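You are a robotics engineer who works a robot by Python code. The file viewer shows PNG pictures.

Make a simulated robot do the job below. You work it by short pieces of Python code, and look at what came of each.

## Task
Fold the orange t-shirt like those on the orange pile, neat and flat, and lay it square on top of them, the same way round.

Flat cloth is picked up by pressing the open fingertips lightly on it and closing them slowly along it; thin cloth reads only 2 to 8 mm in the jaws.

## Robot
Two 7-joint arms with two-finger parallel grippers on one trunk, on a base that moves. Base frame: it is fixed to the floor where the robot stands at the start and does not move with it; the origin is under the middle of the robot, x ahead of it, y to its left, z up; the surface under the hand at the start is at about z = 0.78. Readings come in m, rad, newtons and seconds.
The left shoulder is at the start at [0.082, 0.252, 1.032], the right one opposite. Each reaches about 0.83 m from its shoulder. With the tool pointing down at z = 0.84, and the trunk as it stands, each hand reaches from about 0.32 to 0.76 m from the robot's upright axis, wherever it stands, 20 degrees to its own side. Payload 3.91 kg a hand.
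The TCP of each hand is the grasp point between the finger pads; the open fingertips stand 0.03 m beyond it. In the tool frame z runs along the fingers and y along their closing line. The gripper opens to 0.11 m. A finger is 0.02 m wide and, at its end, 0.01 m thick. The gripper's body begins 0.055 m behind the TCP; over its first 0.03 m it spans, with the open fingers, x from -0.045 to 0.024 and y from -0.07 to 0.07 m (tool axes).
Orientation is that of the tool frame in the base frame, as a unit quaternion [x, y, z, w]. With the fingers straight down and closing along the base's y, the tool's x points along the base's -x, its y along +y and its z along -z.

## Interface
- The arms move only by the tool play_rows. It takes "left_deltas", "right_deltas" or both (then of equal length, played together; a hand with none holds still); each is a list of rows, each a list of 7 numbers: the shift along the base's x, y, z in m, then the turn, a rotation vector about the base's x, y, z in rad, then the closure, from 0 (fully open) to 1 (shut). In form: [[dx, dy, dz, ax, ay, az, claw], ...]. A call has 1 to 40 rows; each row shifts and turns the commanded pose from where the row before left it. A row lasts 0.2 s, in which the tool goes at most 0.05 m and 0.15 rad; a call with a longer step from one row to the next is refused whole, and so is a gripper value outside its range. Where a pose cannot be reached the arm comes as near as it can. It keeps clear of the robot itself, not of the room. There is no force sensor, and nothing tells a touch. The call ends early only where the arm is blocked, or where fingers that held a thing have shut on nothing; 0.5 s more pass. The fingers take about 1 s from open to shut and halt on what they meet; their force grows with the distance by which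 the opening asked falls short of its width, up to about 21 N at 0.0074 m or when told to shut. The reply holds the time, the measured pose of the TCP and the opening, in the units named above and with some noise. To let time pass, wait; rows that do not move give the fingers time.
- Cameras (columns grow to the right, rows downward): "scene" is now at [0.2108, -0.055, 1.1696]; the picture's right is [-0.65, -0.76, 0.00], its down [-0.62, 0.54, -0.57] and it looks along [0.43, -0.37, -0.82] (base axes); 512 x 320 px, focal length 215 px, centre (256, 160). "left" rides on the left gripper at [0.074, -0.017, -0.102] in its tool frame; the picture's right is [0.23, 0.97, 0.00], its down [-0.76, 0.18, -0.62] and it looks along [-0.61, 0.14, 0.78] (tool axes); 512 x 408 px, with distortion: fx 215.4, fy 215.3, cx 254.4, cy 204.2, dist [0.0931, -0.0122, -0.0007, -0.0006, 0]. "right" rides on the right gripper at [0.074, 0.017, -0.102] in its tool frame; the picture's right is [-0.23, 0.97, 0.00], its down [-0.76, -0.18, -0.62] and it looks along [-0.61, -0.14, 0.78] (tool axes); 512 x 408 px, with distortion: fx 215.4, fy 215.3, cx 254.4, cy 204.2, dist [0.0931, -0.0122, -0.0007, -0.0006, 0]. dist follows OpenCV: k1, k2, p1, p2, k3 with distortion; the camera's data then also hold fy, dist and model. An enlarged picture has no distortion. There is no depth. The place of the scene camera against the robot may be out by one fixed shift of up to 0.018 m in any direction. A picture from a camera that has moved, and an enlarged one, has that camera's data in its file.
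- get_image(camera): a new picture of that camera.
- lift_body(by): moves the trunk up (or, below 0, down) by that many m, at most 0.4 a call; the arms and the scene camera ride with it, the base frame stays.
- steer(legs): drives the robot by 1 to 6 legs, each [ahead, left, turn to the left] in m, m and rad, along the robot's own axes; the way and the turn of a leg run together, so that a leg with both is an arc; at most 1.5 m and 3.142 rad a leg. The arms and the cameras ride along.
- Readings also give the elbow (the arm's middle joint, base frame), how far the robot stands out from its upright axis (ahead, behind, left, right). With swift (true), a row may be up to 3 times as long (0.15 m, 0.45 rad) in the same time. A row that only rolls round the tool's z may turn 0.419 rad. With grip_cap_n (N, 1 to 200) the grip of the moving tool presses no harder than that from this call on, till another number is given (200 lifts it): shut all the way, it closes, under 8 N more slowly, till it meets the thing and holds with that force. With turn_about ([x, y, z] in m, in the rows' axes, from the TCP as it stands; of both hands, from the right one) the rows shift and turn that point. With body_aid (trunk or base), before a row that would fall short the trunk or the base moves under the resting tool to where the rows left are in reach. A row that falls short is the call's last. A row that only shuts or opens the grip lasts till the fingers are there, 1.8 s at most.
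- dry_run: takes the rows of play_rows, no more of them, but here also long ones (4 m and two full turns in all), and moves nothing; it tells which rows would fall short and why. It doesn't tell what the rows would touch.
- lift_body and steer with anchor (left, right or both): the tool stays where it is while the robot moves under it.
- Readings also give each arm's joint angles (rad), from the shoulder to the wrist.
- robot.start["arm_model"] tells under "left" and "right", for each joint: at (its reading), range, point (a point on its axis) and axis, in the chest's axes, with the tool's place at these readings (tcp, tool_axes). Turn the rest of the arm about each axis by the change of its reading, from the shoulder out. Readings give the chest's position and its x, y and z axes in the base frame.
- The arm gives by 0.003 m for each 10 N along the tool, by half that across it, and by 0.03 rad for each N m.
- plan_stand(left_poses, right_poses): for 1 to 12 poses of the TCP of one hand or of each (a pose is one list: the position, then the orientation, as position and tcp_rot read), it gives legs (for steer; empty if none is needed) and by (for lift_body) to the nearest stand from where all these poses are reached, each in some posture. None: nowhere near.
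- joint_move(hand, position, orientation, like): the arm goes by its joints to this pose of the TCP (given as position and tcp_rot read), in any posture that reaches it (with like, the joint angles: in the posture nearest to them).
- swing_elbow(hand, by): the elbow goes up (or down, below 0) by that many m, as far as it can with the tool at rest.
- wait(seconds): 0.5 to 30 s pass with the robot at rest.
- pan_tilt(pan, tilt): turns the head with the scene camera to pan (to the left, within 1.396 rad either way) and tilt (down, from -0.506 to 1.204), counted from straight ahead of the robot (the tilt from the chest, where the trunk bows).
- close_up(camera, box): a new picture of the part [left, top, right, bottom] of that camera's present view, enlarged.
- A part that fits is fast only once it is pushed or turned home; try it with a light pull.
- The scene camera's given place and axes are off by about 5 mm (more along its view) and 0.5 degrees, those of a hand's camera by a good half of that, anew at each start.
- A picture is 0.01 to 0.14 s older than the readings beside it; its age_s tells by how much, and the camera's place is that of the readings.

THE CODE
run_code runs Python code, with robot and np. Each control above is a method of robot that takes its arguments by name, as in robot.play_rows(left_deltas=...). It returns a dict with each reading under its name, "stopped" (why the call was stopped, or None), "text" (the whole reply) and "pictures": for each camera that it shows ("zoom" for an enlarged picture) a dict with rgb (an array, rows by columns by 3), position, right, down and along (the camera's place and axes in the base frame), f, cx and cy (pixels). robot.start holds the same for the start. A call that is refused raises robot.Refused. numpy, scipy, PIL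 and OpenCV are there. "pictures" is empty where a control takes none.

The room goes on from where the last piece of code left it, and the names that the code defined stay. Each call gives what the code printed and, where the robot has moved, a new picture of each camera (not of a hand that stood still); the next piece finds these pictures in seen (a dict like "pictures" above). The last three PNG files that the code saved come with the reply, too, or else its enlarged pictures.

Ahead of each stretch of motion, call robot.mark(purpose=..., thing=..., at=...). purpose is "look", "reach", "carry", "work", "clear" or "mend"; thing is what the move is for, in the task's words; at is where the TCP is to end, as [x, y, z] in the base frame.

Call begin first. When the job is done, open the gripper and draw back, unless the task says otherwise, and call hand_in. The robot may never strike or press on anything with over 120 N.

Request:
begin()

```text
The code runs in /workdir/runs/start0.
time_s: 0.0
left_position: [0.4312, -0.0453, 1.0687]
left_tcp_rot: [-0.005, 1.0, -0.001, 0.001]
left_gripper_width: 0.11
left_joint angles: [2.677, 0.091, -1.494, 1.492, 2.075, -1.719, 1.471]
left_elbow: [0.372, 0.2519, 1.198]
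right_position: [0.3814, -0.477, 1.0717]
right_tcp_rot: [-0.002, 1.0, 0.004, 0.0]
right_gripper_width: 0.11
right_joint angles: [0.759, 2.117, 0.099, 1.82, 2.176, -1.682, 0.265]
right_elbow: [0.0821, -0.535, 1.2099]
trunk travel left (down, up): [-0.293, 0.221]
robot x, y, heading: [0.0001, -0.0013, -0.002]
stands out: [0.48, 0.32, 0.32, 0.61]
chest position: [0.0651, 0.0, 1.0434]
chest axes: [[0.8293, 0.0, -0.5588], [0.0, 1.0, 0.0], [0.5588, 0.0, 0.8293]]
head pan, tilt: [-0.712, 0.963]
at 0 s; pictures: scene, right, left
```

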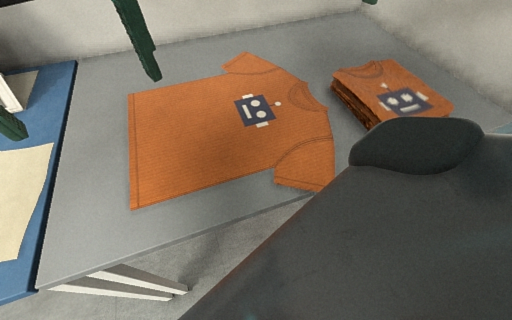

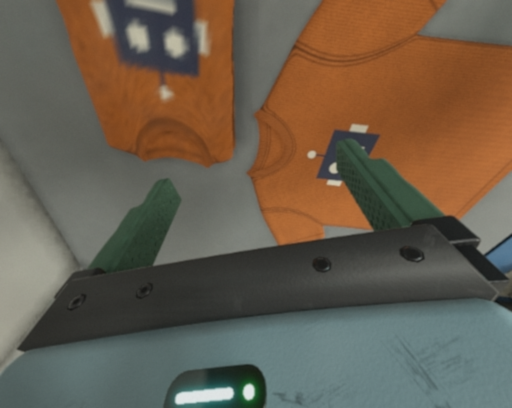

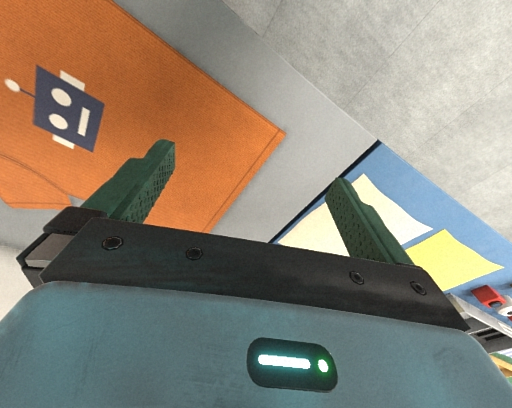

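```python
import numpy as np, cv2
from PIL import Image
print(robot.start.keys())
for k,p in robot.start['pictures'].items():
    print(k,{a:(b if a!='rgb' else b.shape) for a,b in p.items()})
print(robot.start['arm_model'])
r=robot.close_up(camera='scene',box=[310,40,470,140])
print(r['text'])
r=robot.close_up(camera='scene',box=[110,30,360,220])
r=robot.close_up(camera='right',box=[40,0,280,190])
```

```text
dict_keys(['stopped', 'text', 'time_s', 'left_position', 'left_tcp_rot', 'left_gripper_width', 'left_joint angles', 'left_elbow', 'right_position', 'right_tcp_rot', 'right_gripper_width', 'right_joint angles', 'right_elbow', 'trunk travel left (down, up)', 'robot x, y, heading', 'stands out', 'chest position', 'chest axes', 'head pan, tilt', 'pictures', 'arm_model'])
scene {'position': array([ 0.2108, -0.055 ,  1.1696]), 'right': array([-0.6535, -0.757 ,  0.    ]), 'down': array([-0.6214,  0.5365, -0.571 ]), 'along': array([ 0.4322, -0.3731, -0.821 ]), 'f': 215.1, 'cx': 256.0, 'cy': 160.0, 'age_s': 0.041, 'rgb': (320, 512, 3)}
right {'position': array([ 0.3083, -0.4605,  1.174 ]), 'right': array([0.2251, 0.9743, 0.0078]), 'down': array([ 0.7625, -0.1812,  0.6211]), 'along': array([ 0.6067, -0.1338, -0.7836]), 'f': 215.4, 'cx': 254.4, 'cy': 204.2, 'fy': 215.3, 'dist': array([ 0.0931, -0.0122, -0.0007, -0.0006,  0.    ]), 'model': 'radial', 'age_s': 0.027, 'rgb': (408, 512, 3)}
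left {'position': array([ 0.3577, -0.0633,  1.1715]), 'right': array([-0.2365,  0.9716, -0.003 ]), 'down': array([0.759 , 0.1867, 0.6237]), 'along': array([ 0.6065,  0.1452, -0.7817]), 'f': 215.4, 'cx': 254.4, 'cy': 204.2, 'fy': 215.3, 'dist': array([ 0.0931, -0.0122, -0.0007, -0.0006,  0.    ]), 'model': 'radial', 'age_s': 0.022, 'rgb': (408, 512, 3)}
{'left': {'at': [2.67716, 0.09006, -1.49365, 1.49208, 2.07537, -1.71828, 1.47114], 'range': [[-1.15192, 2.96706], [-0.40143, 2.56563], [-2.56563, 2.56563], [0.03491, 2.51327], [-2.86234, 2.86234], [-2.00713, 2.00713], [-3.00197, 3.00197]], 'point': [[0.02, 0.182, 0.0], [0.02, 0.252, 0.0], [0.0645, 0.261, 0.0889], [0.1676, 0.2522, 0.2998], [0.1816, 0.1606, 0.3443], [0.183, -0.0447, 0.3828], [0.2138, -0.0448, 0.3372]], 'axis': [[0.0, -1.0, 0.0], [-0.8941, 0.0, 0.4479], [-0.4461, -0.09, -0.8905], [0.8945, -0.0767, -0.4403], [-0.0065, 0.9828, -0.1845], [-0.8237, -0.1099, -0.5563], [-0.5599, 0.0022, 0.8286]], 'slides': [False, False, False, False, False, False, False], 'tcp': [0.2894, -0.0451, 0.2254], 'tool_axes': [[-0.8286, -0.0105, -0.5598], [-0.0074, 0.9999, -0.0077], [0.5599, -0.0022, -0.8286]]}, 'right': {'at': [0.75887, 2.11726, 0.09966, 1.82108, 2.17608, -1.68285, 0.26442], 'range': [[-1.15192, 2.96706], [-0.40143, 2.56563], [-2.56563, 2.56563], [0.03491, 2.51327], [-2.86234, 2.86234], [-2.00713, 2.00713], [-3.00197, 3.00197]], 'point': [[0.02, -0.182, 0.0], [0.02, -0.252, 0.0], [-0.0157, -0.3373, 0.0377], [-0.0791, -0.5348, 0.1479], [-0.0127, -0.5335, 0.2263], [0.1401, -0.4788, 0.3579], [0.1708, -0.4783, 0.3122]], 'axis': [[0.0, -1.0, 0.0], [-0.7256, 0.0, -0.6881], [-0.3576, -0.8543, 0.3771], [-0.6572, 0.5171, 0.5483], [0.7314, 0.2618, 0.6297], [0.2242, -0.9644, 0.1406], [0.5583, 0.0089, -0.8296]], 'slides': [False, False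, False, False, False, False, False], 'tcp': [0.2462, -0.4771, 0.2002], 'tool_axes': [[-0.8296, -0.0032, -0.5583], [-0.0076, 1.0, 0.0056], [0.5583, 0.0089, -0.8296]]}}
3.20 times; it has an f, cx and cy of its own
at 0 s; pictures: 002_zoom.png, 003_zoom.png, 004_zoom.png
```

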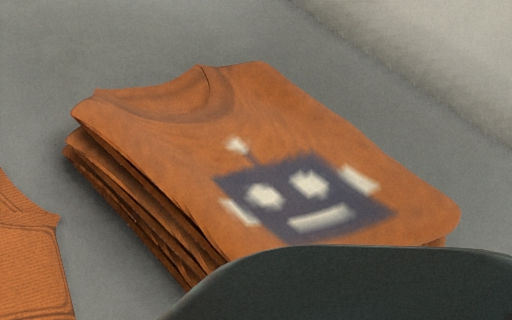

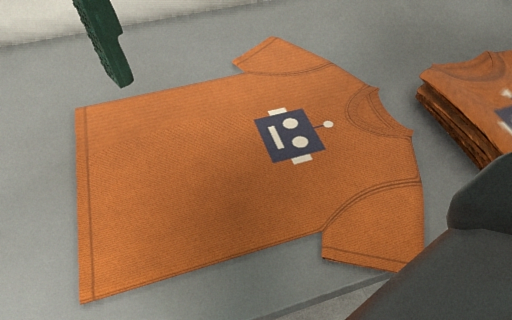

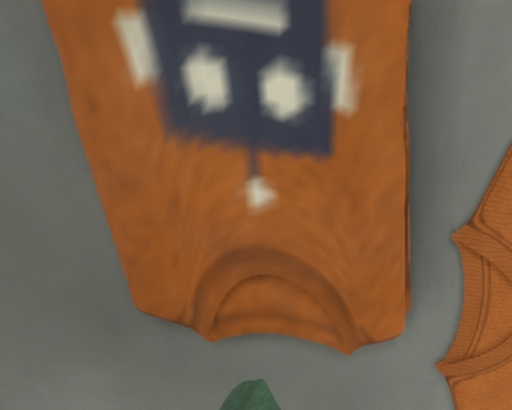

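```python
def proj(p,P):
    P=np.asarray(P,float); d=P-p['position']
    x=d@p['right']; y=d@p['down']; z=d@p['along']
    z=np.where(z>1e-3,z,np.nan)
    a=x/z;b=y/z
    if 'dist' in p and p['dist'] is not None:
        k1,k2,p1,p2,k3=p['dist']; r2=a*a+b*b
        r2=np.where(r2<3.2,r2,np.nan)
        s=1+k1*r2+k2*r2**2+k3*r2**3
        a,b=a*s+2*p1*a*b+p2*(r2+2*a*a), b*s+p1*(r2+2*b*b)+2*p2*a*b
    return np.stack([p['f']*a+p['cx'],p.get('fy',p['f'])*b+p['cy']],-1)
def ray(p,uv):
    uv=np.asarray(uv,float).reshape(-1,1,2)
    K=np.array([[p['f'],0,p['cx']],[0,p.get('fy',p['f']),p['cy']],[0,0,1]])
    D=np.array(p['dist']) if 'dist' in p and p['dist'] is not None else np.zeros(5)
    n=cv2.undistortPointsIter(uv,K,D,None,None,(3,50,1e-9)).reshape(-1,2)
    d=n[:,:1]*p['right']+n[:,1:]*p['down']+p['along']
    return d/np.linalg.norm(d,axis=1,keepdims=True)
def back(p,uv,z=0.78):
    d=ray(p,uv); t=(z-p['position'][2])/d[:,2]
    return p['position']+d*t[:,None]
def tri(obs):
    A=np.zeros((3,3));b=np.zeros(3);L=[]
    for p,uv in obs:
        d=ray(p,uv)[0];M=np.eye(3)-np.outer(d,d);A+=M;b+=M@p['position'];L.append((M,p['position']))
    X=np.linalg.solve(A,b)
    return X,[round(float(np.linalg.norm(M@(X-c))),4) for M,c in L]
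def ortho(p,z=0.78,xr=(0.1,0.9),yr=(-0.9,0.3),s=900,grid=True,name=None):
    H=int((xr[1]-xr[0])*s);W=int((yr[1]-yr[0])*s)
    X=xr[1]-np.arange(H)/s;Y=yr[1]-np.arange(W)/s
    P=np.stack([np.repeat(X[:,None],W,1),np.repeat(Y[None],H,0),np.full((H,W),z)],-1)
    uv=np.nan_to_num(proj(p,P),nan=-100).astype(np.float32)
    im=cv2.remap(np.ascontiguousarray(p['rgb']),uv[...,0],uv[...,1],cv2.INTER_CUBIC)
    if grid:
        ov=im.copy()
        for x in np.arange(np.ceil(xr[0]*20)/20,xr[1],0.05):
            r=int(round((xr[1]-x)*s));cv2.line(ov,(0,r),(W,r),(255,255,255),1)
        for y in np.arange(np.ceil(yr[0]*20)/20,yr[1],0.05):
            c=int(round((yr[1]-y)*s));cv2.line(ov,(c,0),(c,H),(255,255,255),1)
        im=cv2.addWeighted(im,0.78,ov,0.22,0)
        for x in np.arange(np.ceil(xr[0]*10)/10,xr[1],0.1):
            cv2.putText(im,'%.1f'%x,(2,int((xr[1]-x)*s)-2),0,0.45,(0,255,255),1)
        for y in np.arange(np.ceil(yr[0]*10)/10,yr[1],0.1):
            cv2.putText(im,'%.1f'%y,(int((yr[1]-y)*s)+2,12),0,0.45,(0,255,255),1)
    if name: Image.fromarray(im).save(name)
    return im
S0=robot.start['pictures']
for k in S0: ortho(S0[k],name='o_%s.png'%k)
```

```text
at 0 s; pictures: o_scene.png, o_right.png, o_left.png
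```

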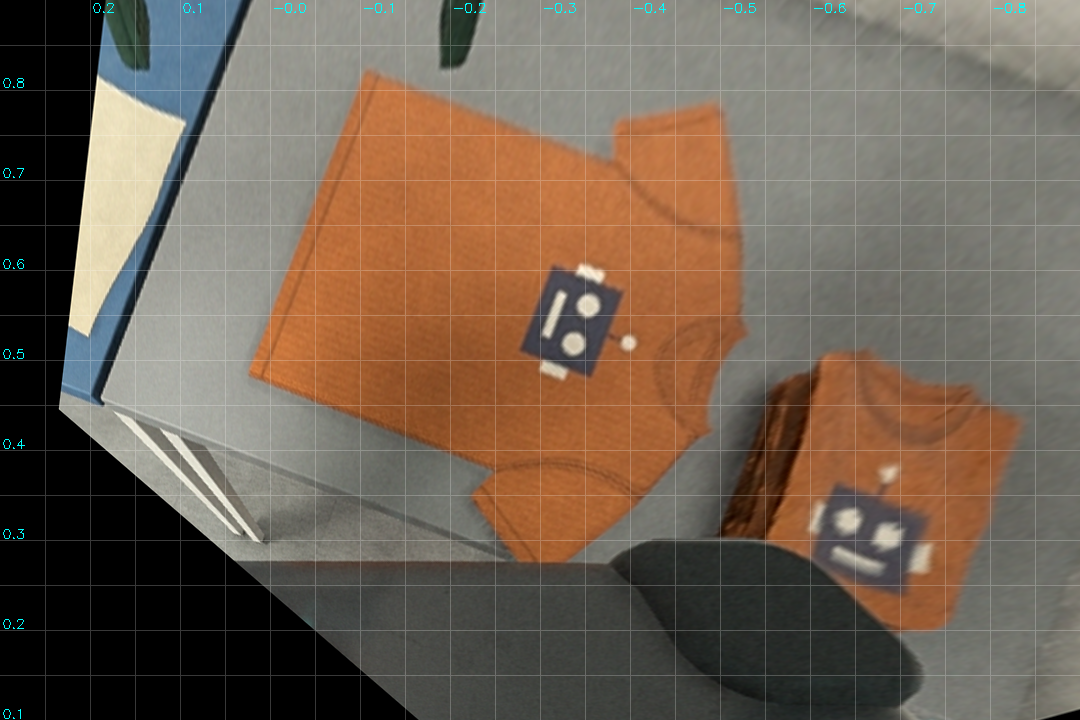

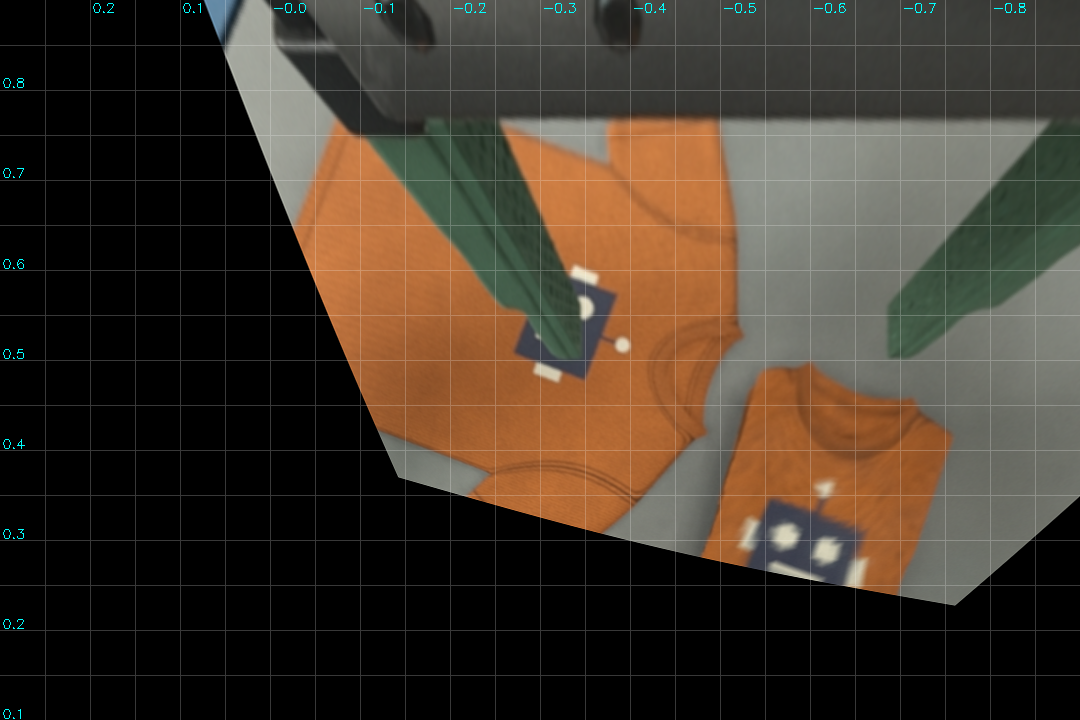

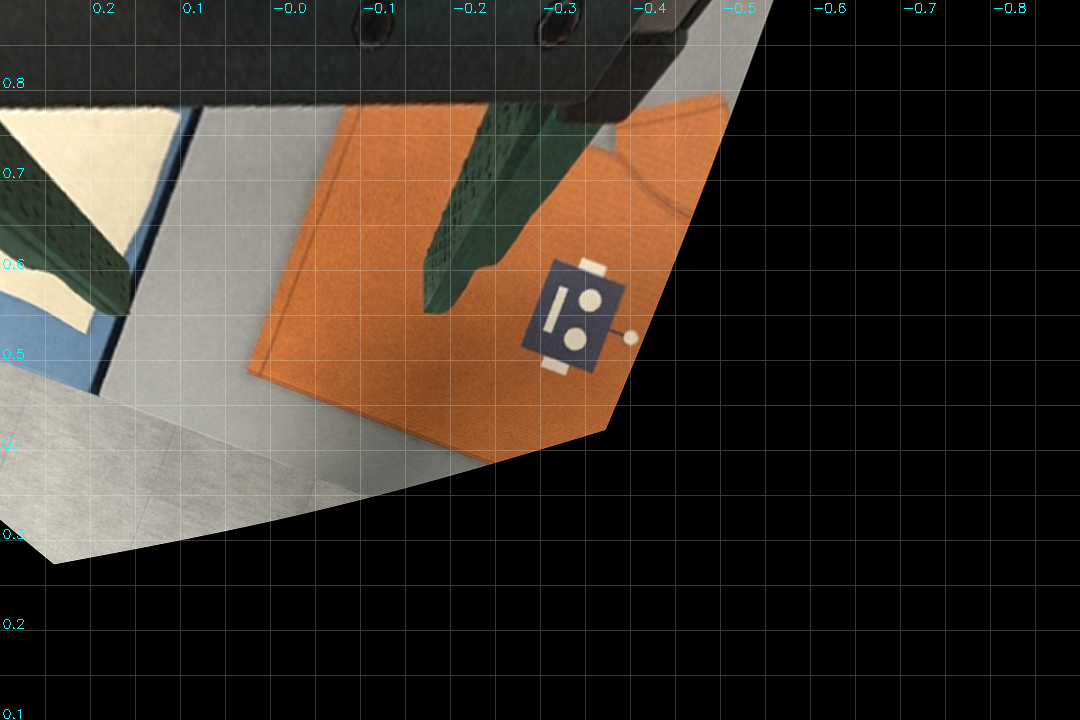

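```python
import os; print(os.cpu_count())
z1=robot.close_up(camera='left',box=[225,95,310,175])
z2=robot.close_up(camera='scene',box=[265,140,350,200])
z3=robot.close_up(camera='right',box=[225,95,325,195])
```

```text
2
at 0 s; pictures: 005_zoom.png, 006_zoom.png, 007_zoom.png
```

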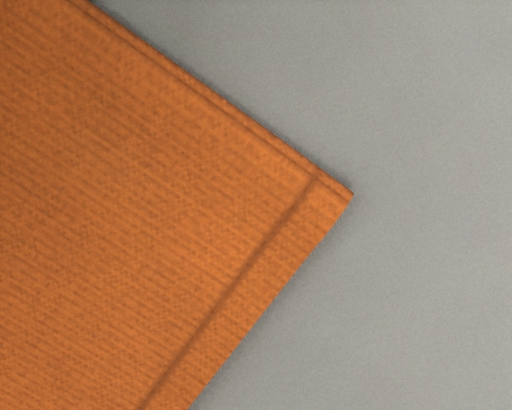

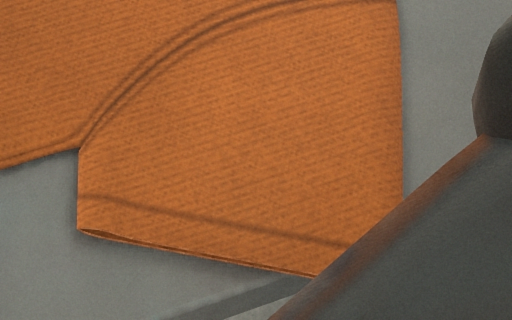

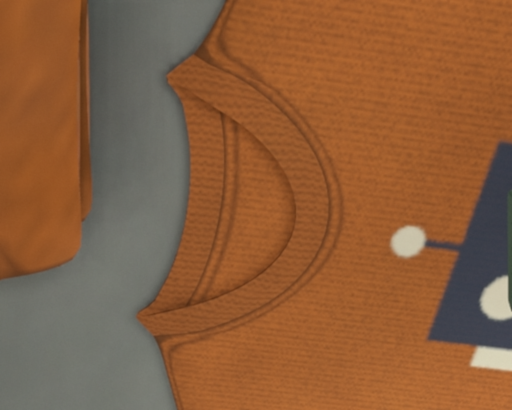

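```python
z4=robot.close_up(camera='scene',box=[322,65,402,135])
z5=robot.close_up(camera='scene',box=[390,70,470,130])
z6=robot.close_up(camera='scene',box=[20,200,260,320])
```

```text
at 0 s; pictures: 008_zoom.png, 009_zoom.png, 010_zoom.png
```

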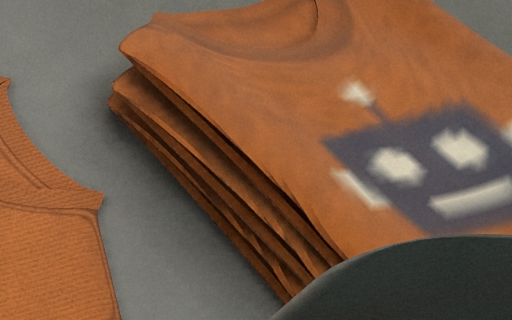

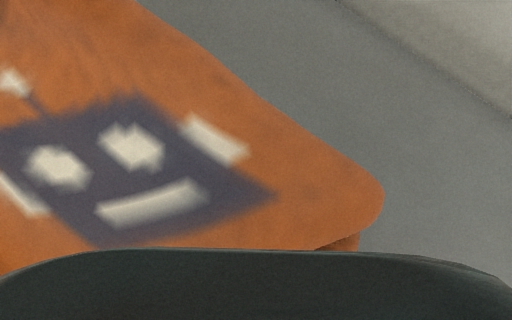

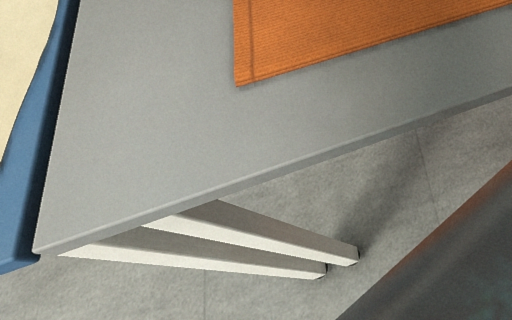

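```python
def blob(p,uv,r=6,thr=None):
    im=p['rgb'].astype(float); u,v=int(round(uv[0])),int(round(uv[1]))
    b=im[max(v-r,0):v+r+1,max(u-r,0):u+r+1,2]
    t=(b.max()+np.percentile(b,20))/2
    m=(b>t).astype(np.uint8); n,l=cv2.connectedComponents(m)
    k=l[np.unravel_index(np.argmax(cv2.GaussianBlur(b,(0,0),1)*np.exp(-((np.mgrid[:b.shape[0],:b.shape[1]][0]-r)**2+(np.mgrid[:b.shape[0],:b.shape[1]][1]-r)**2)/(2*r*r))),b.shape)]
    yy,xx=np.nonzero(l==k)
    return np.array([xx.mean()+max(u-r,0),yy.mean()+max(v-r,0)])
a_l=blob(S0['left'],(12,85),9);a_r=blob(S0['right'],(312,155),7);a_s=blob(S0['scene'],(278,103),5)
print(a_l,a_r,a_s)
print('ant LR',tri([(S0['left'],a_l),(S0['right'],a_r)]))
print('ant SR',tri([(S0['scene'],a_s),(S0['right'],a_r)]))
print('ant SL',tri([(S0['scene'],a_s),(S0['left'],a_l)]))
e_l=blob(S0['left'],(72,80),14);e_r=blob(S0['right'],(358,129),9)
print('ear',e_l,e_r)
e_l=blob(S0['left'],(64,142),12)
print(tri([(S0['left'],e_l),(S0['right'],blob(S0['right'],(333,181),8))]))
for nm,s,r_ in [('p ant',(384,85),(166,92)),('eyeL',(392,101),(176,42)),('eyeR',(406,97),(137,36))]:
    bs=blob(S0['scene'],s,5);br=blob(S0['right'],r_,14)
    print(nm,bs,br,tri([(S0['scene'],bs),(S0['right'],br)]))
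TH=np.radians(-21.0)
U=np.array([np.cos(TH),np.sin(TH),0]);V=np.array([-np.sin(TH),np.cos(TH),0]);Z=np.array([0,0,1.])
def uv_(P): P=np.asarray(P); return np.stack([P@U,P@V,P@Z],-1)
def W(u,v,z): return u*U+v*V+z*Z
def orthoT(p,z=0.78,ur=(0.28,1.0),vr=(-0.68,0.38),s=1000,grid=True,name=None):
    H=int(round((ur[1]-ur[0])*s));Wd=int(round((vr[1]-vr[0])*s))
    A=ur[1]-np.arange(H)/s;B=vr[1]-np.arange(Wd)/s
    P=A[:,None,None]*U+B[None,:,None]*V+z*Z
    uv=np.nan_to_num(proj(p,P),nan=-100).astype(np.float32)
    im=cv2.remap(np.ascontiguousarray(p['rgb']),uv[...,0],uv[...,1],cv2.INTER_CUBIC)
    if grid:
        ov=im.copy()
        for x in np.arange(np.ceil(ur[0]*20)/20,ur[1],0.05):
            r=int(round((ur[1]-x)*s));cv2.line(ov,(0,r),(Wd,r),(255,255,255),1)
        for y in np.arange(np.ceil(vr[0]*20)/20,vr[1],0.05):
            c=int(round((vr[1]-y)*s));cv2.line(ov,(c,0),(c,H),(255,255,255),1)
        im=cv2.addWeighted(im,0.8,ov,0.2,0)
        for x in np.arange(np.ceil(ur[0]*20)/20,ur[1],0.05):
            cv2.putText(im,'%.2f'%x,(2,int((ur[1]-x)*s)-2),0,0.4,(0,255,255),1)
        for y in np.arange(np.ceil(vr[0]*10)/10,vr[1],0.1):
            cv2.putText(im,'%.1f'%y,(int((vr[1]-y)*s)+2,12),0,0.4,(0,255,255),1)
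    if name: Image.fromarray(im).save(name)
    return im
orthoT(S0['scene'],name='a.png');
orthoT(S0['scene'],z=0.83,ur=(0.3,0.72),vr=(-0.62,-0.26),s=2000,name='b.png');
orthoT(S0['right'],z=0.83,ur=(0.3,0.72),vr=(-0.62,-0.26),s=2000,name='c.png');
```

```text
[11.98165138 84.88990826] [311.5 154. ] [277.38095238 103.42857143]
ant LR (array([ 0.51764468, -0.39218444,  0.78736515]), [0.004, 0.004])
ant SR (array([ 0.5139608 , -0.39190006,  0.78615141]), [0.0001, 0.0001])
ant SL (array([ 0.53110753, -0.41164679,  0.76533422]), [0.0011, 0.0011])
ear [71.89847716 80.52791878] [358.2892562 128.1322314]
(array([ 0.59326133, -0.350117  ,  0.78823557]), [0.004, 0.004])
p ant [383.84210526  85.05263158] [164.89908257  92.56880734] (array([ 0.34968863, -0.59322553,  0.83807823]), [0.0002, 0.0002])
eyeL [392.38297872 100.70212766] [174.49582173  43.545961  ] (array([ 0.30530234, -0.55601442,  0.83749498]), [0.0002, 0.0002])
eyeR [406.45283019  97.20754717] [137.77227723  36.37871287] (array([ 0.29080017, -0.59562814,  0.83559905]), [0.0001, 0.0001])
at 0 s; pictures: a.png, b.png, c.png
```

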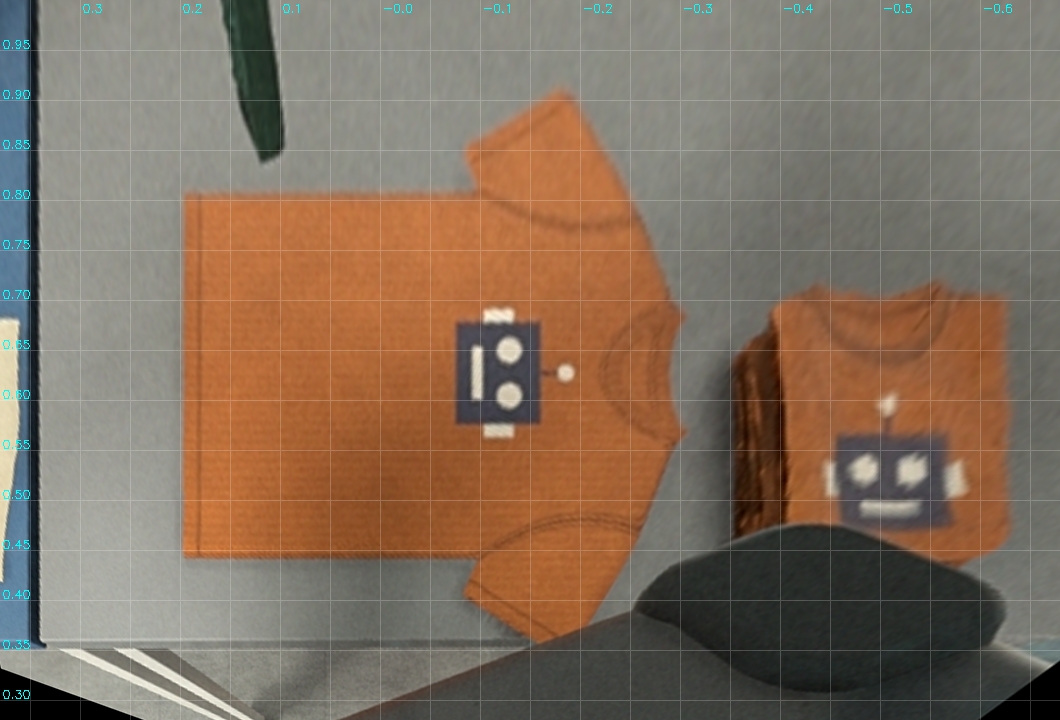

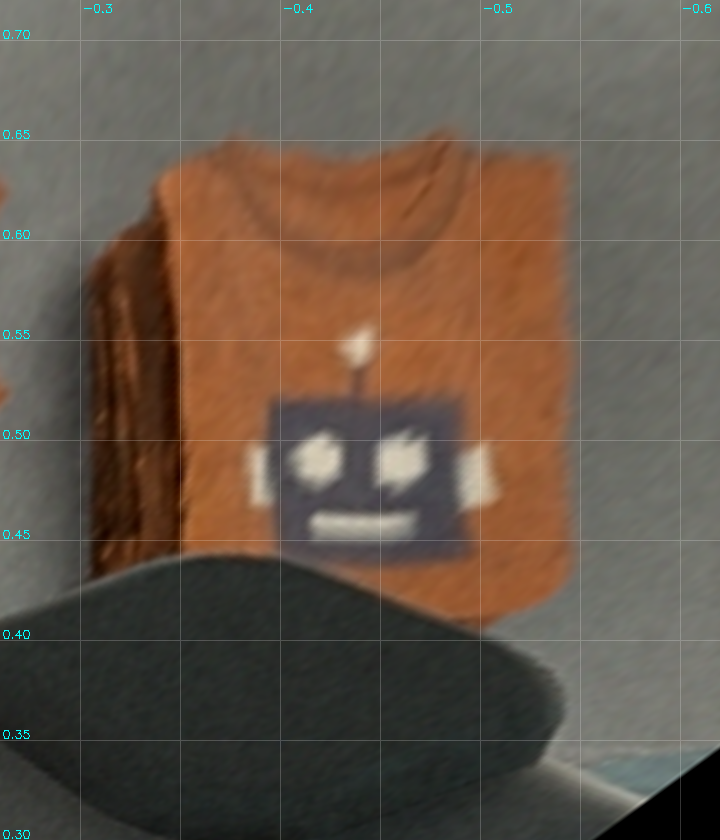

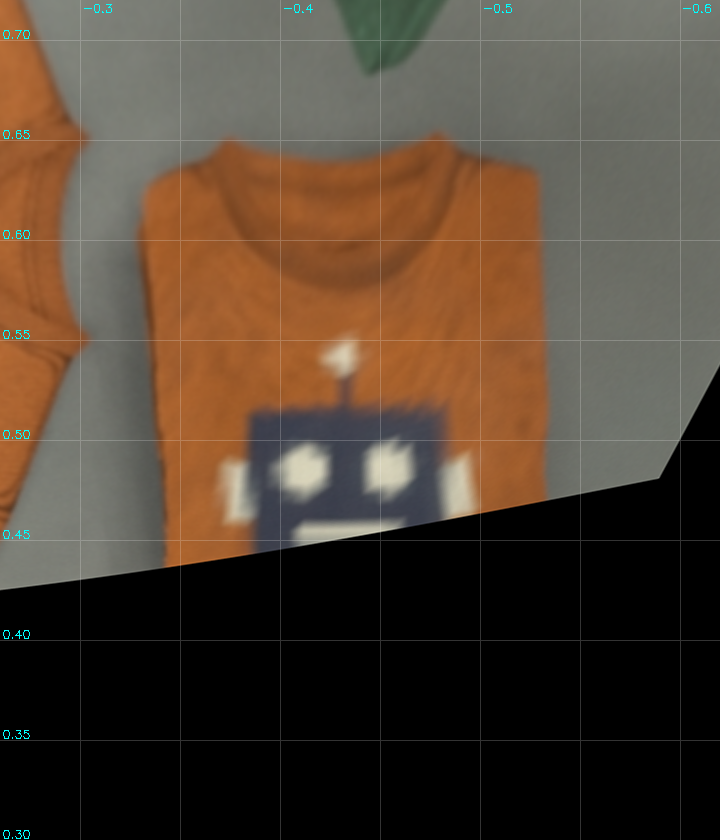

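```python
from scipy.spatial.transform import Rotation as Rot
def show(r): print(r['text'])
robot.mark(purpose='reach',thing='orange t-shirt',at=W(0.53,0.18,0.81).tolist())
r=robot.steer(legs=[[-0.007,-0.037,float(TH)+0.002]])
show(r); last=r
```

```text
time_s: 1.6
left_position: [0.3765, -0.2242, 1.0687]
left_tcp_rot: [0.168, 0.986, -0.001, 0.001]
left_gripper_width: 0.11
left_joint angles: [2.677, 0.091, -1.494, 1.492, 2.075, -1.719, 1.471]
left_elbow: [0.422, 0.0751, 1.198]
right_position: [0.1819, -0.613, 1.0722]
right_tcp_rot: [0.172, 0.985, 0.004, 0.001]
right_gripper_width: 0.11
right_joint angles: [0.759, 2.117, 0.099, 1.822, 2.176, -1.682, 0.265]
right_elbow: [-0.119, -0.5651, 1.2101]
trunk travel left (down, up): [-0.293, 0.221]
robot x, y, heading: [-0.0156, -0.0353, -0.352]
stands out: [0.48, 0.32, 0.32, 0.61]
chest position: [0.0481, -0.0567, 1.0434]
chest axes: [[0.7791, -0.2837, -0.559], [0.342, 0.9397, -0.0003], [0.5253, -0.191, 0.8292]]
head pan, tilt: [-0.712, 0.963]
at 2 s; pictures: scene, right, left
```

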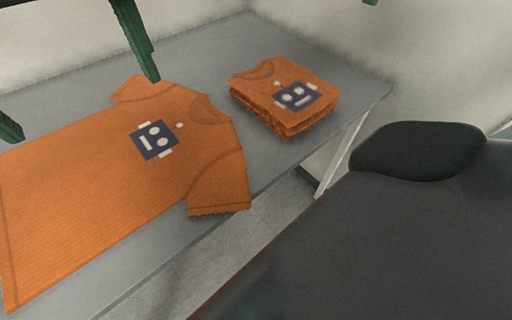

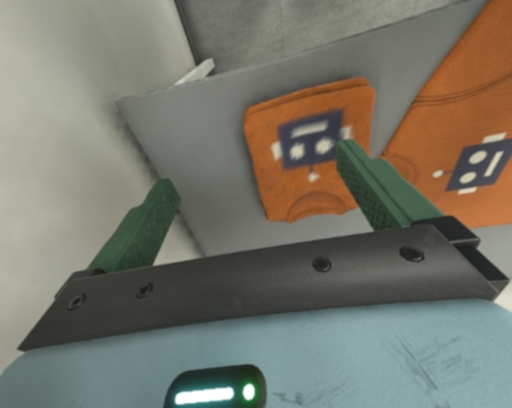

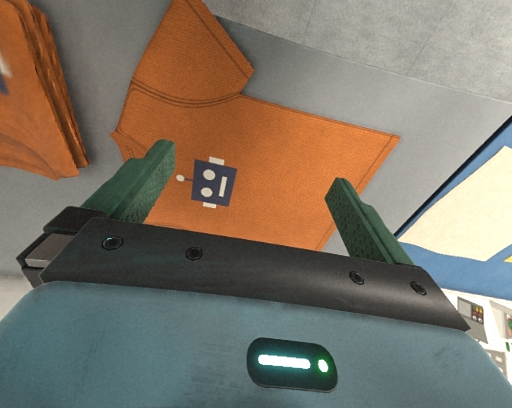

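```python
S1=dict(seen)
zs=robot.close_up(camera='scene',box=[215,45,355,145])['pictures']['zoom']
zr=robot.close_up(camera='right',box=[225,65,395,230])['pictures']['zoom']
zl=robot.close_up(camera='left',box=[0,0,150,190])['pictures']['zoom']
```

```text
at 2 s; pictures: 013_zoom.png, 014_zoom.png, 015_zoom.png
```

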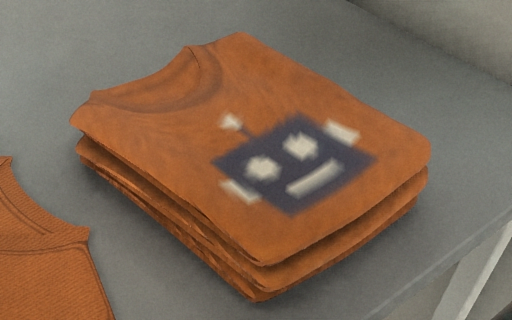

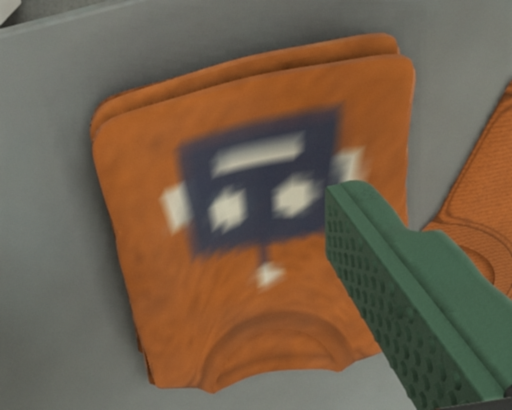

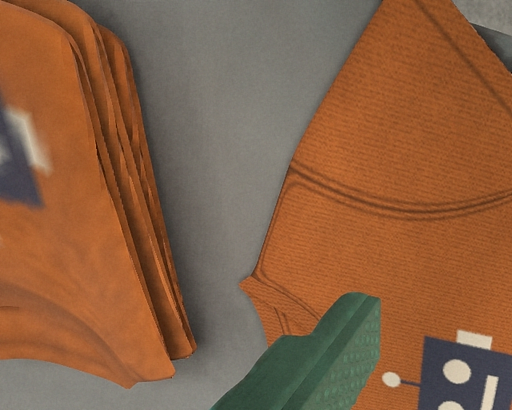

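```python
a=orthoT(zs,z=0.834,ur=(0.34,0.70),vr=(-0.58,-0.28),s=2000)
b=orthoT(zr,z=0.834,ur=(0.34,0.70),vr=(-0.58,-0.28),s=2000)
Image.fromarray(np.hstack([a,b])).save('a.png')
orthoT(S1['left'],z=0.785,name='b.png');
orthoT(S1['scene'],z=0.785,name='c.png',vr=(-0.8,0.26));
```

```text
at 2 s; pictures: a.png, b.png, c.png
```

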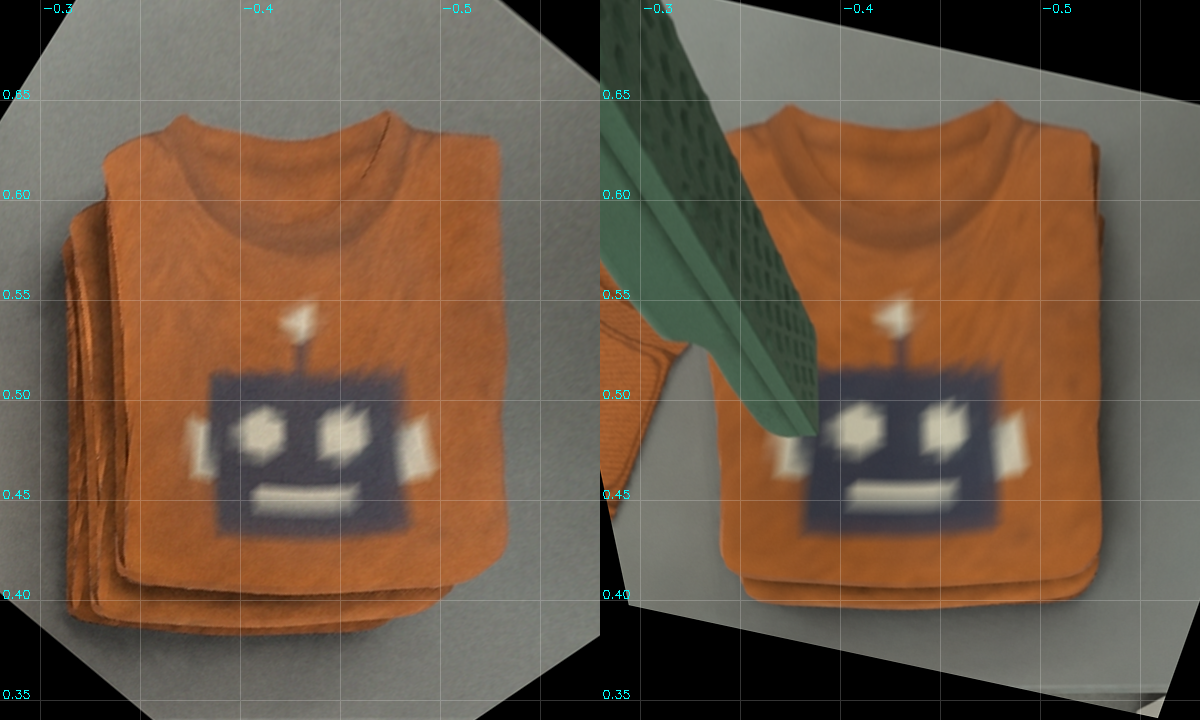

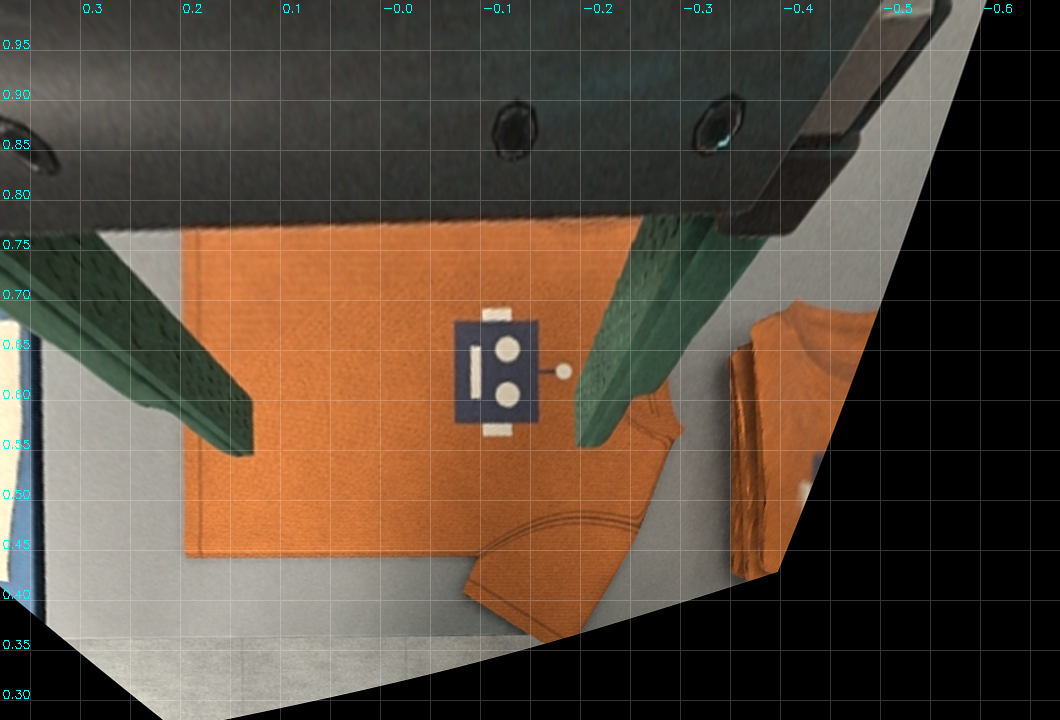

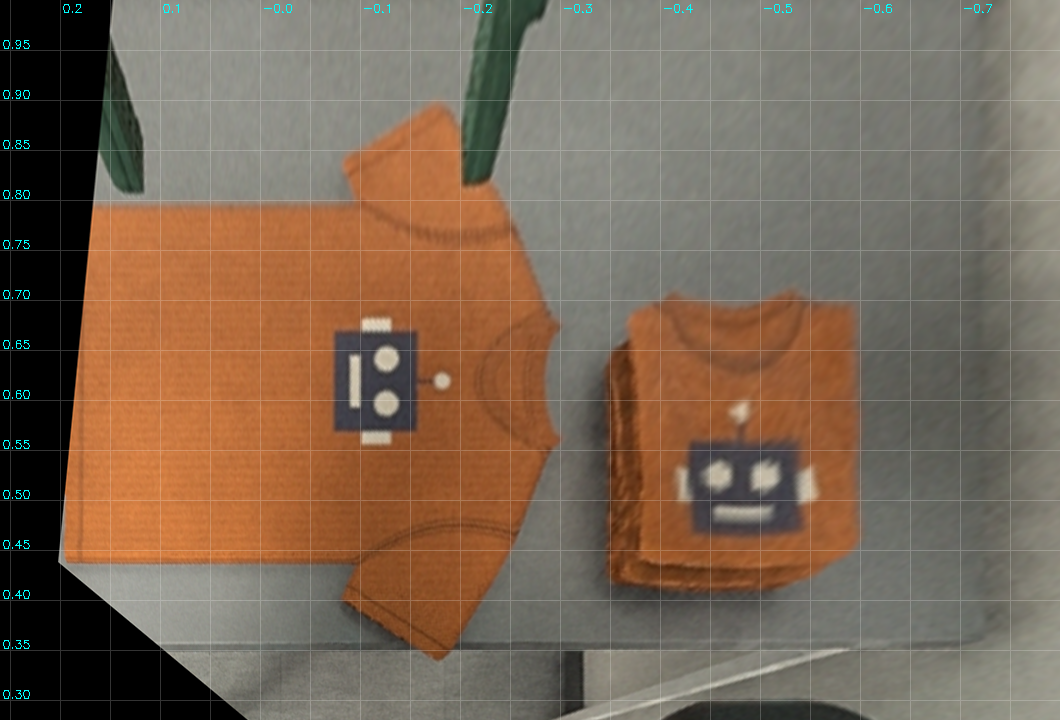

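```python
print('wall floor line',uv_(back(S1['right'],[(177,2),(186,35),(194,62)],0.0)))
print('table corner',uv_(back(S1['right'],[(117,101)],0.78)),uv_(back(S1['scene'],[(393,86),(250,10)],0.78)))
def Rtool(xdir,tilt=0.0,lean=None):
    # tool down, tool x along xdir (unit, horizontal); then lean the pointing direction by tilt toward lean
    z=-Z; x=np.array(xdir,float); y=np.cross(z,x); R=np.stack([x,y,z],1)
    if tilt:
        ax=np.cross(z,lean); ax/=np.linalg.norm(ax); R=Rot.from_rotvec(ax*tilt).as_matrix()@R
    return Rot.from_matrix(R)
def claw(w): return float(np.clip(1-w/0.11,0,1))
CMD={}
def sync(r,hands=('left','right')):
    for h in hands:
        c=CMD[h][2] if h in CMD else 0.0
        CMD[h]=(np.array(r[h+'_position'],float),Rot.from_quat(r[h+'_tcp_rot']),c)
sync(last)
def rows_from(h,poses,start=None):
    p,R,c=start or CMD[h]; out=[]
    for q,Q,d in poses:
        out.append([*(np.asarray(q)-p).tolist(),*(Q*R.inv()).as_rotvec().tolist(),float(d)]); p,R=np.asarray(q,float),Q
    return out
def ease(n):
    t=np.arange(1,n+1)/n; return 0.5*t+0.5*(3*t*t-2*t**3)
def seg(a,b,n,e=True,via=None):
    ts=ease(n) if e else np.arange(1,n+1)/n; rv=(b[1]*a[1].inv()).as_rotvec(); out=[]
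    for t in ts:
        p=a[0]+(b[0]-a[0])*t if via is None else (1-t)**2*a[0]+2*t*(1-t)*via+t*t*b[0]
        out.append((p,Rot.from_rotvec(rv*t)*a[1],a[2]+(b[2]-a[2])*t))
    return out
def args(L=None,R=None):
    k={}
    if L: k['left_deltas']=rows_from('left',L)
    if R: k['right_deltas']=rows_from('right',R)
    return k
def state(r):
    for h in ('left','right'):
        p=np.array(r[h+'_position']);Q=Rot.from_quat(r[h+'_tcp_rot'])
        print(h,'uvz',uv_(p).round(4),'tip',uv_(p+Q.apply([0,0,0.03])).round(4),'err',(uv_(p-CMD[h][0])*1000).round(1),'rot err %.3f'%(Q*CMD[h][1].inv()).magnitude(),'w',r[h+'_gripper_width'],'elbow',uv_(r[h+'_elbow']).round(3),'q',r[h+'_joint angles'])
    print('t',r['time_s'],'stopped',r['stopped'],'chest',r['chest position'],'out',r['stands out'])
def play(L=None,R=None,**kw):
    global last
    r=robot.play_rows(**args(L,R),**kw)
    if L: CMD['left']=L[-1]
    if R: CMD['right']=R[-1]
    last=r; state(r); return r
def dry(L=None,R=None):
    r=robot.dry_run(**args(L,R)); print(r['text']); return r
RL=Rtool(V);RR=Rtool(-V)
hl=(W(0.53,0.18,0.88),RL,claw(0.06));hr=(W(0.53,-0.255,0.88),RR,claw(0.06))
L=seg(CMD['left'],hl,15);R=seg(CMD['right'],hr,15,via=W(0.48,-0.33,1.05))
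r=dry(L,R);print(r.keys())
```

```text
wall floor line [[ 0.20212848 -0.75944676  0.        ]
 [ 0.29522049 -0.76632499  0.        ]
 [ 0.38465914 -0.77005984  0.        ]]
table corner [[ 0.36551772 -0.72702856  0.78      ]] [[ 0.36634795 -0.73447318  0.78      ]
 [ 1.03787231 -0.74305521  0.78      ]]
every row is in reach
dict_keys(['stopped', 'text', 'every row is in reach', 'pictures'])
at 2 s; pictures: scene
```

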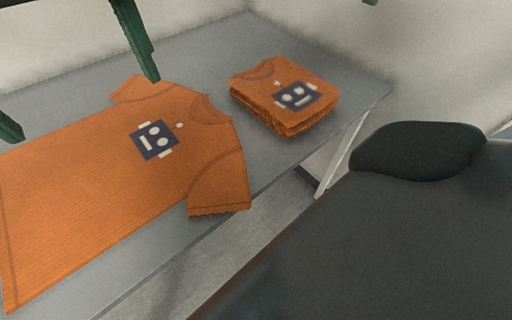

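```python
def tipP(u,v,z,R,c): return (W(u,v,z)-R.apply([0,0,0.03]),R,c)
d=np.radians
def both(u,z,tilt=0,lean=U,c=1.0,vl=0.18,vr=-0.255):
    return tipP(u,vl,z,Rtool(V,d(tilt),lean),c),tipP(u,vr,z,Rtool(-V,d(tilt),lean),c)
seq=[both(0.53,0.85),both(0.53,0.78),both(0.70,1.01),both(0.55,0.86,30),both(0.47,0.79,45),both(0.44,0.86,30),both(0.66,0.86),both(0.66,0.78),both(0.47,1.0),both(0.58,0.87,30,-U),both(0.65,0.79,45,-U),both(0.69,0.85,30,-U)]
dry([s[0] for s in seq],[s[1] for s in seq]);
seq2=[both(0.53,0.85),both(0.65,0.79,30,-U),(tipP(0.64,0.0,0.88,Rtool(U),0.5),tipP(0.49,-0.1,0.88,Rtool(-U),0.5)),(tipP(0.64,-0.045,0.78,Rtool(U),0.5),tipP(0.49,-0.045,0.78,Rtool(-U),0.5)),(tipP(0.64,-0.045,1.08,Rtool(U),0.5),tipP(0.49,-0.045,1.08,Rtool(-U),0.5))]
dry([s[0] for s in seq2],[s[1] for s in seq2]);
```

```text
left hand would fall short: row 3, 6, 11, 12 (row 3: the arm is stretched; short by 0.014 m and 0.0 rad; no clear posture reaches the last pose from here; it does with the base 0.2 m ahead and 0.0 to the left; with body_aid the robot looks for a place from which the rows are in reach)
right hand would fall short: row 3, 4, 5, 6, 7, 8, 10, 11, 12 (row 3: joint 2 at its end (1 is at the shoulder); short by 0.13 m and 0.0 rad; no clear posture reaches the last pose from here; it does with the base 0.2 m ahead and 0.0 to the left; with body_aid the robot looks for a place from which the rows are in reach)
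left hand would fall short: row 2, 3, 5 (row 2: the arm is stretched; short by 0.03 m and 0.105 rad; no clear posture reaches the last pose from here; it does with the base 0.1 m ahead and 0.0 to the left; it does with the tool turned by [-0.192, -0.489, 0.0] rad about the base axes; with body_aid the robot looks for a place from which the rows are in reach)
right hand would fall short: row 2, 3, 4, 5 (row 2: joint 2 at its end (1 is at the shoulder); short by 0.086 m and 0.297 rad; the last pose is in reach with the trunk moved by 0.15 m; with body_aid the robot looks for a place from which the rows are in reach)
at 2 s; pictures: scene
```

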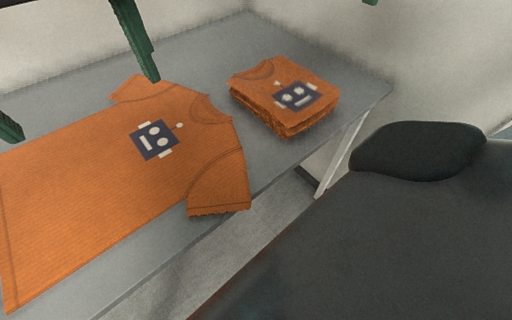

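```python
from scipy.optimize import least_squares
AM=robot.start['arm_model']
def chest(r): return np.array(r['chest position']),np.array(r['chest axes']).T
def fk(h,q,ch):
    m=AM[h];R=np.eye(3);t=np.zeros(3);pts=[]
    for i in range(7):
        p=np.array(m['point'][i]);a=np.array(m['axis'][i]);a=a/np.linalg.norm(a)
        pts.append(R@p+t)
        Ri=Rot.from_rotvec(a*(q[i]-m['at'][i])).as_matrix()
        t=t+R@(p-Ri@p);R=R@Ri
    c,C=ch
    return c+C@(R@np.array(m['tcp'])+t),C@R@np.array(m['tool_axes']).T,[c+C@p for p in pts]
ch=chest(last)
for h in ('left','right'):
    p,R,pts=fk(h,last[h+'_joint angles'],ch);print(p,last[h+'_position'],(Rot.from_matrix(R)*CMD[h][1].inv()).magnitude(),pts[3],uv_(pts[1]))
def ik(h,pose,q0,ch,wq=0.01,ez=None):
    rg=np.array(AM[h]['range'])
    def f(q):
        p,R,pts=fk(h,q,ch)
        e=[*(p-pose[0])*10,*(Rot.from_matrix(R)*pose[1].inv()).as_rotvec()*2,*(q-q0)*wq]
        if ez is not None: e.append((pts[3][2]-ez)*1.0)
        return np.array(e)
    s=least_squares(f,np.clip(q0,rg[:,0]+.011,rg[:,1]-.011),bounds=(rg[:,0]+.01,rg[:,1]-.01),max_nfev=60)
    p,R,pts=fk(h,s.x,ch)
    return s.x,np.linalg.norm(p-pose[0]),(Rot.from_matrix(R)*pose[1].inv()).magnitude(),uv_(pts[3])
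rng=np.random.default_rng(0)
for h,pose in (('left',hl),('right',hr)):
    rg=np.array(AM[h]['range']);sol=[]
    for i in range(40):
        q0=rng.uniform(rg[:,0],rg[:,1]) if i else np.array(last[h+'_joint angles'])
        q,ep,er,el=ik(h,pose,q0,ch,wq=0.003)
        if ep<0.002 and er<0.01: sol.append((q,el)); 
        if i==0: print('near',q.round(2),el.round(2))
    for q,el in sorted(sol,key=lambda s:s[1][2]): print(h,q.round(2),el.round(2))
```

```text
[ 0.37707109 -0.22389816  1.06853153] [0.3765, -0.2242, 1.0687] 0.0012210255939183808 [0.42255123 0.07576606 1.19817436] [0.0774017  0.21655198 1.0321444 ]
[ 0.18195411 -0.61300059  1.07156799] [0.1819, -0.613, 1.0722] 0.0016106108829010636 [-0.11876158 -0.56511013  1.2103273 ] [ 0.08620852 -0.28737109  1.0322956 ]
near [ 2.34  0.73 -1.7   1.75  1.7  -1.54 -0.58] [0.34 0.42 1.08]
left [ 1.81  0.63 -0.96  1.75 -1.8   2.    2.54] [0.35 0.4  0.95]
left [ 1.81  0.63 -0.96  1.75 -1.8   2.    2.54] [0.35 0.4  0.95]
left [ 1.81  0.63 -0.96  1.75  1.34 -2.   -0.6 ] [0.35 0.4  0.95]
left [ 1.81  0.63 -0.96  1.75  1.34 -2.   -0.6 ] [0.35 0.4  0.95]
left [ 1.81  0.63 -0.96  1.75  1.34 -2.   -0.6 ] [0.35 0.4  0.95]
left [ 1.81  0.63 -0.96  1.75  1.34 -2.   -0.6 ] [0.35 0.4  0.95]
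left [ 2.06  0.72 -1.31  1.75  1.53 -1.77 -0.57] [0.34 0.42 1.01]
left [-0.85  2.41  1.51  1.75  1.67 -1.58 -0.57] [0.34 0.42 1.06]
left [ 2.34  0.73 -1.7   1.75  1.7  -1.54 -0.58] [0.34 0.42 1.08]
left [-0.58  2.46  1.14  1.75 -1.3   1.36  2.53] [0.33 0.41 1.13]
left [-0.48  2.5   1.01  1.75 -1.22  1.27  2.5 ] [0.33 0.4  1.15]
left [-0.47  2.51  0.98  1.75 -1.2   1.25  2.49] [0.33 0.4  1.16]
left [-0.39  2.56  0.86  1.75 -1.12  1.17  2.46] [0.33 0.39 1.18]
left [-0.39  2.56  0.86  1.75 -1.12  1.17  2.46] [0.33 0.39 1.18]
left [-0.39  2.56  0.86  1.75 -1.12  1.17  2.46] [0.33 0.39 1.18]
left [-0.39  2.56  0.86  1.75 -1.12  1.17  2.46] [0.33 0.39 1.18]
left [ 2.8   0.55 -2.35  1.75 -1.07  1.12  2.43] [0.32 0.38 1.19]
left [ 2.89  0.45 -2.51  1.75 -0.92  1.01  2.34] [0.32 0.35 1.22]
near [-0.3   2.56  0.73  1.79  2.08 -1.1  -0.71] [ 0.33 -0.45  1.2 ]
right [ 1.79  0.68 -0.94  1.79  1.35 -2.   -0.58] [ 0.35 -0.47  0.95]
right [ 1.79  0.68 -0.94  1.79  1.35 -2.   -0.58] [ 0.35 -0.47  0.95]
right [ 1.79  0.68 -0.94  1.79  1.35 -2.   -0.58] [ 0.35 -0.47  0.95]
right [ 1.79  0.68 -0.94  1.79  1.35 -2.   -0.58] [ 0.35 -0.47  0.95]
right [ 1.79  0.69 -0.94  1.79 -1.79  2.    2.56] [ 0.35 -0.47  0.95]
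right [ 1.79  0.69 -0.94  1.79 -1.79  2.    2.56] [ 0.35 -0.47  0.95]
right [ 1.91  0.74 -1.12  1.79 -1.7   1.88  2.58] [ 0.35 -0.49  0.98]
right [ 2.06  0.78 -1.32  1.79 -1.6   1.76  2.59] [ 0.35 -0.5   1.01]
right [ 2.08  0.78 -1.34  1.79 -1.59  1.75  2.59] [ 0.35 -0.5   1.02]
right [ 2.09  0.79 -1.36  1.79 -1.59  1.74  2.59] [ 0.35 -0.5   1.02]
right [ 2.31  0.8  -1.65  1.79  1.68 -1.57 -0.56] [ 0.34 -0.5   1.07]
right [ 2.42  0.78 -1.81  1.79  1.74 -1.48 -0.57] [ 0.34 -0.5   1.09]
right [ 2.56  0.75 -1.99  1.79 -1.32  1.38  2.55] [ 0.34 -0.49  1.12]
right [ 2.65  0.72 -2.11  1.79  1.89 -1.3  -0.62] [ 0.33 -0.48  1.14]
right [ 2.75  0.66 -2.27  1.79 -1.16  1.2   2.48] [ 0.33 -0.47  1.17]
right [-0.3   2.55  0.74  1.79  2.08 -1.1  -0.71] [ 0.33 -0.45  1.2 ]
right [-0.3   2.56  0.73  1.79  2.08 -1.1  -0.71] [ 0.33 -0.45  1.2 ]
right [-0.3   2.56  0.73  1.79  2.08 -1.1  -0.71] [ 0.33 -0.45  1.2 ]
right [-0.3   2.56  0.73  1.79 -1.06  1.1   2.43] [ 0.33 -0.45  1.2 ]
right [-0.3   2.56  0.73  1.79 -1.06  1.1   2.43] [ 0.33 -0.45  1.2 ]
right [-0.3   2.56  0.73  1.79 -1.06  1.1   2.43] [ 0.33 -0.45  1.2 ]
right [ 2.93  0.49 -2.56  1.79 -0.93  0.99  2.35] [ 0.32 -0.43  1.22]
at 2 s; pictures: none, as the robot has not moved
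```

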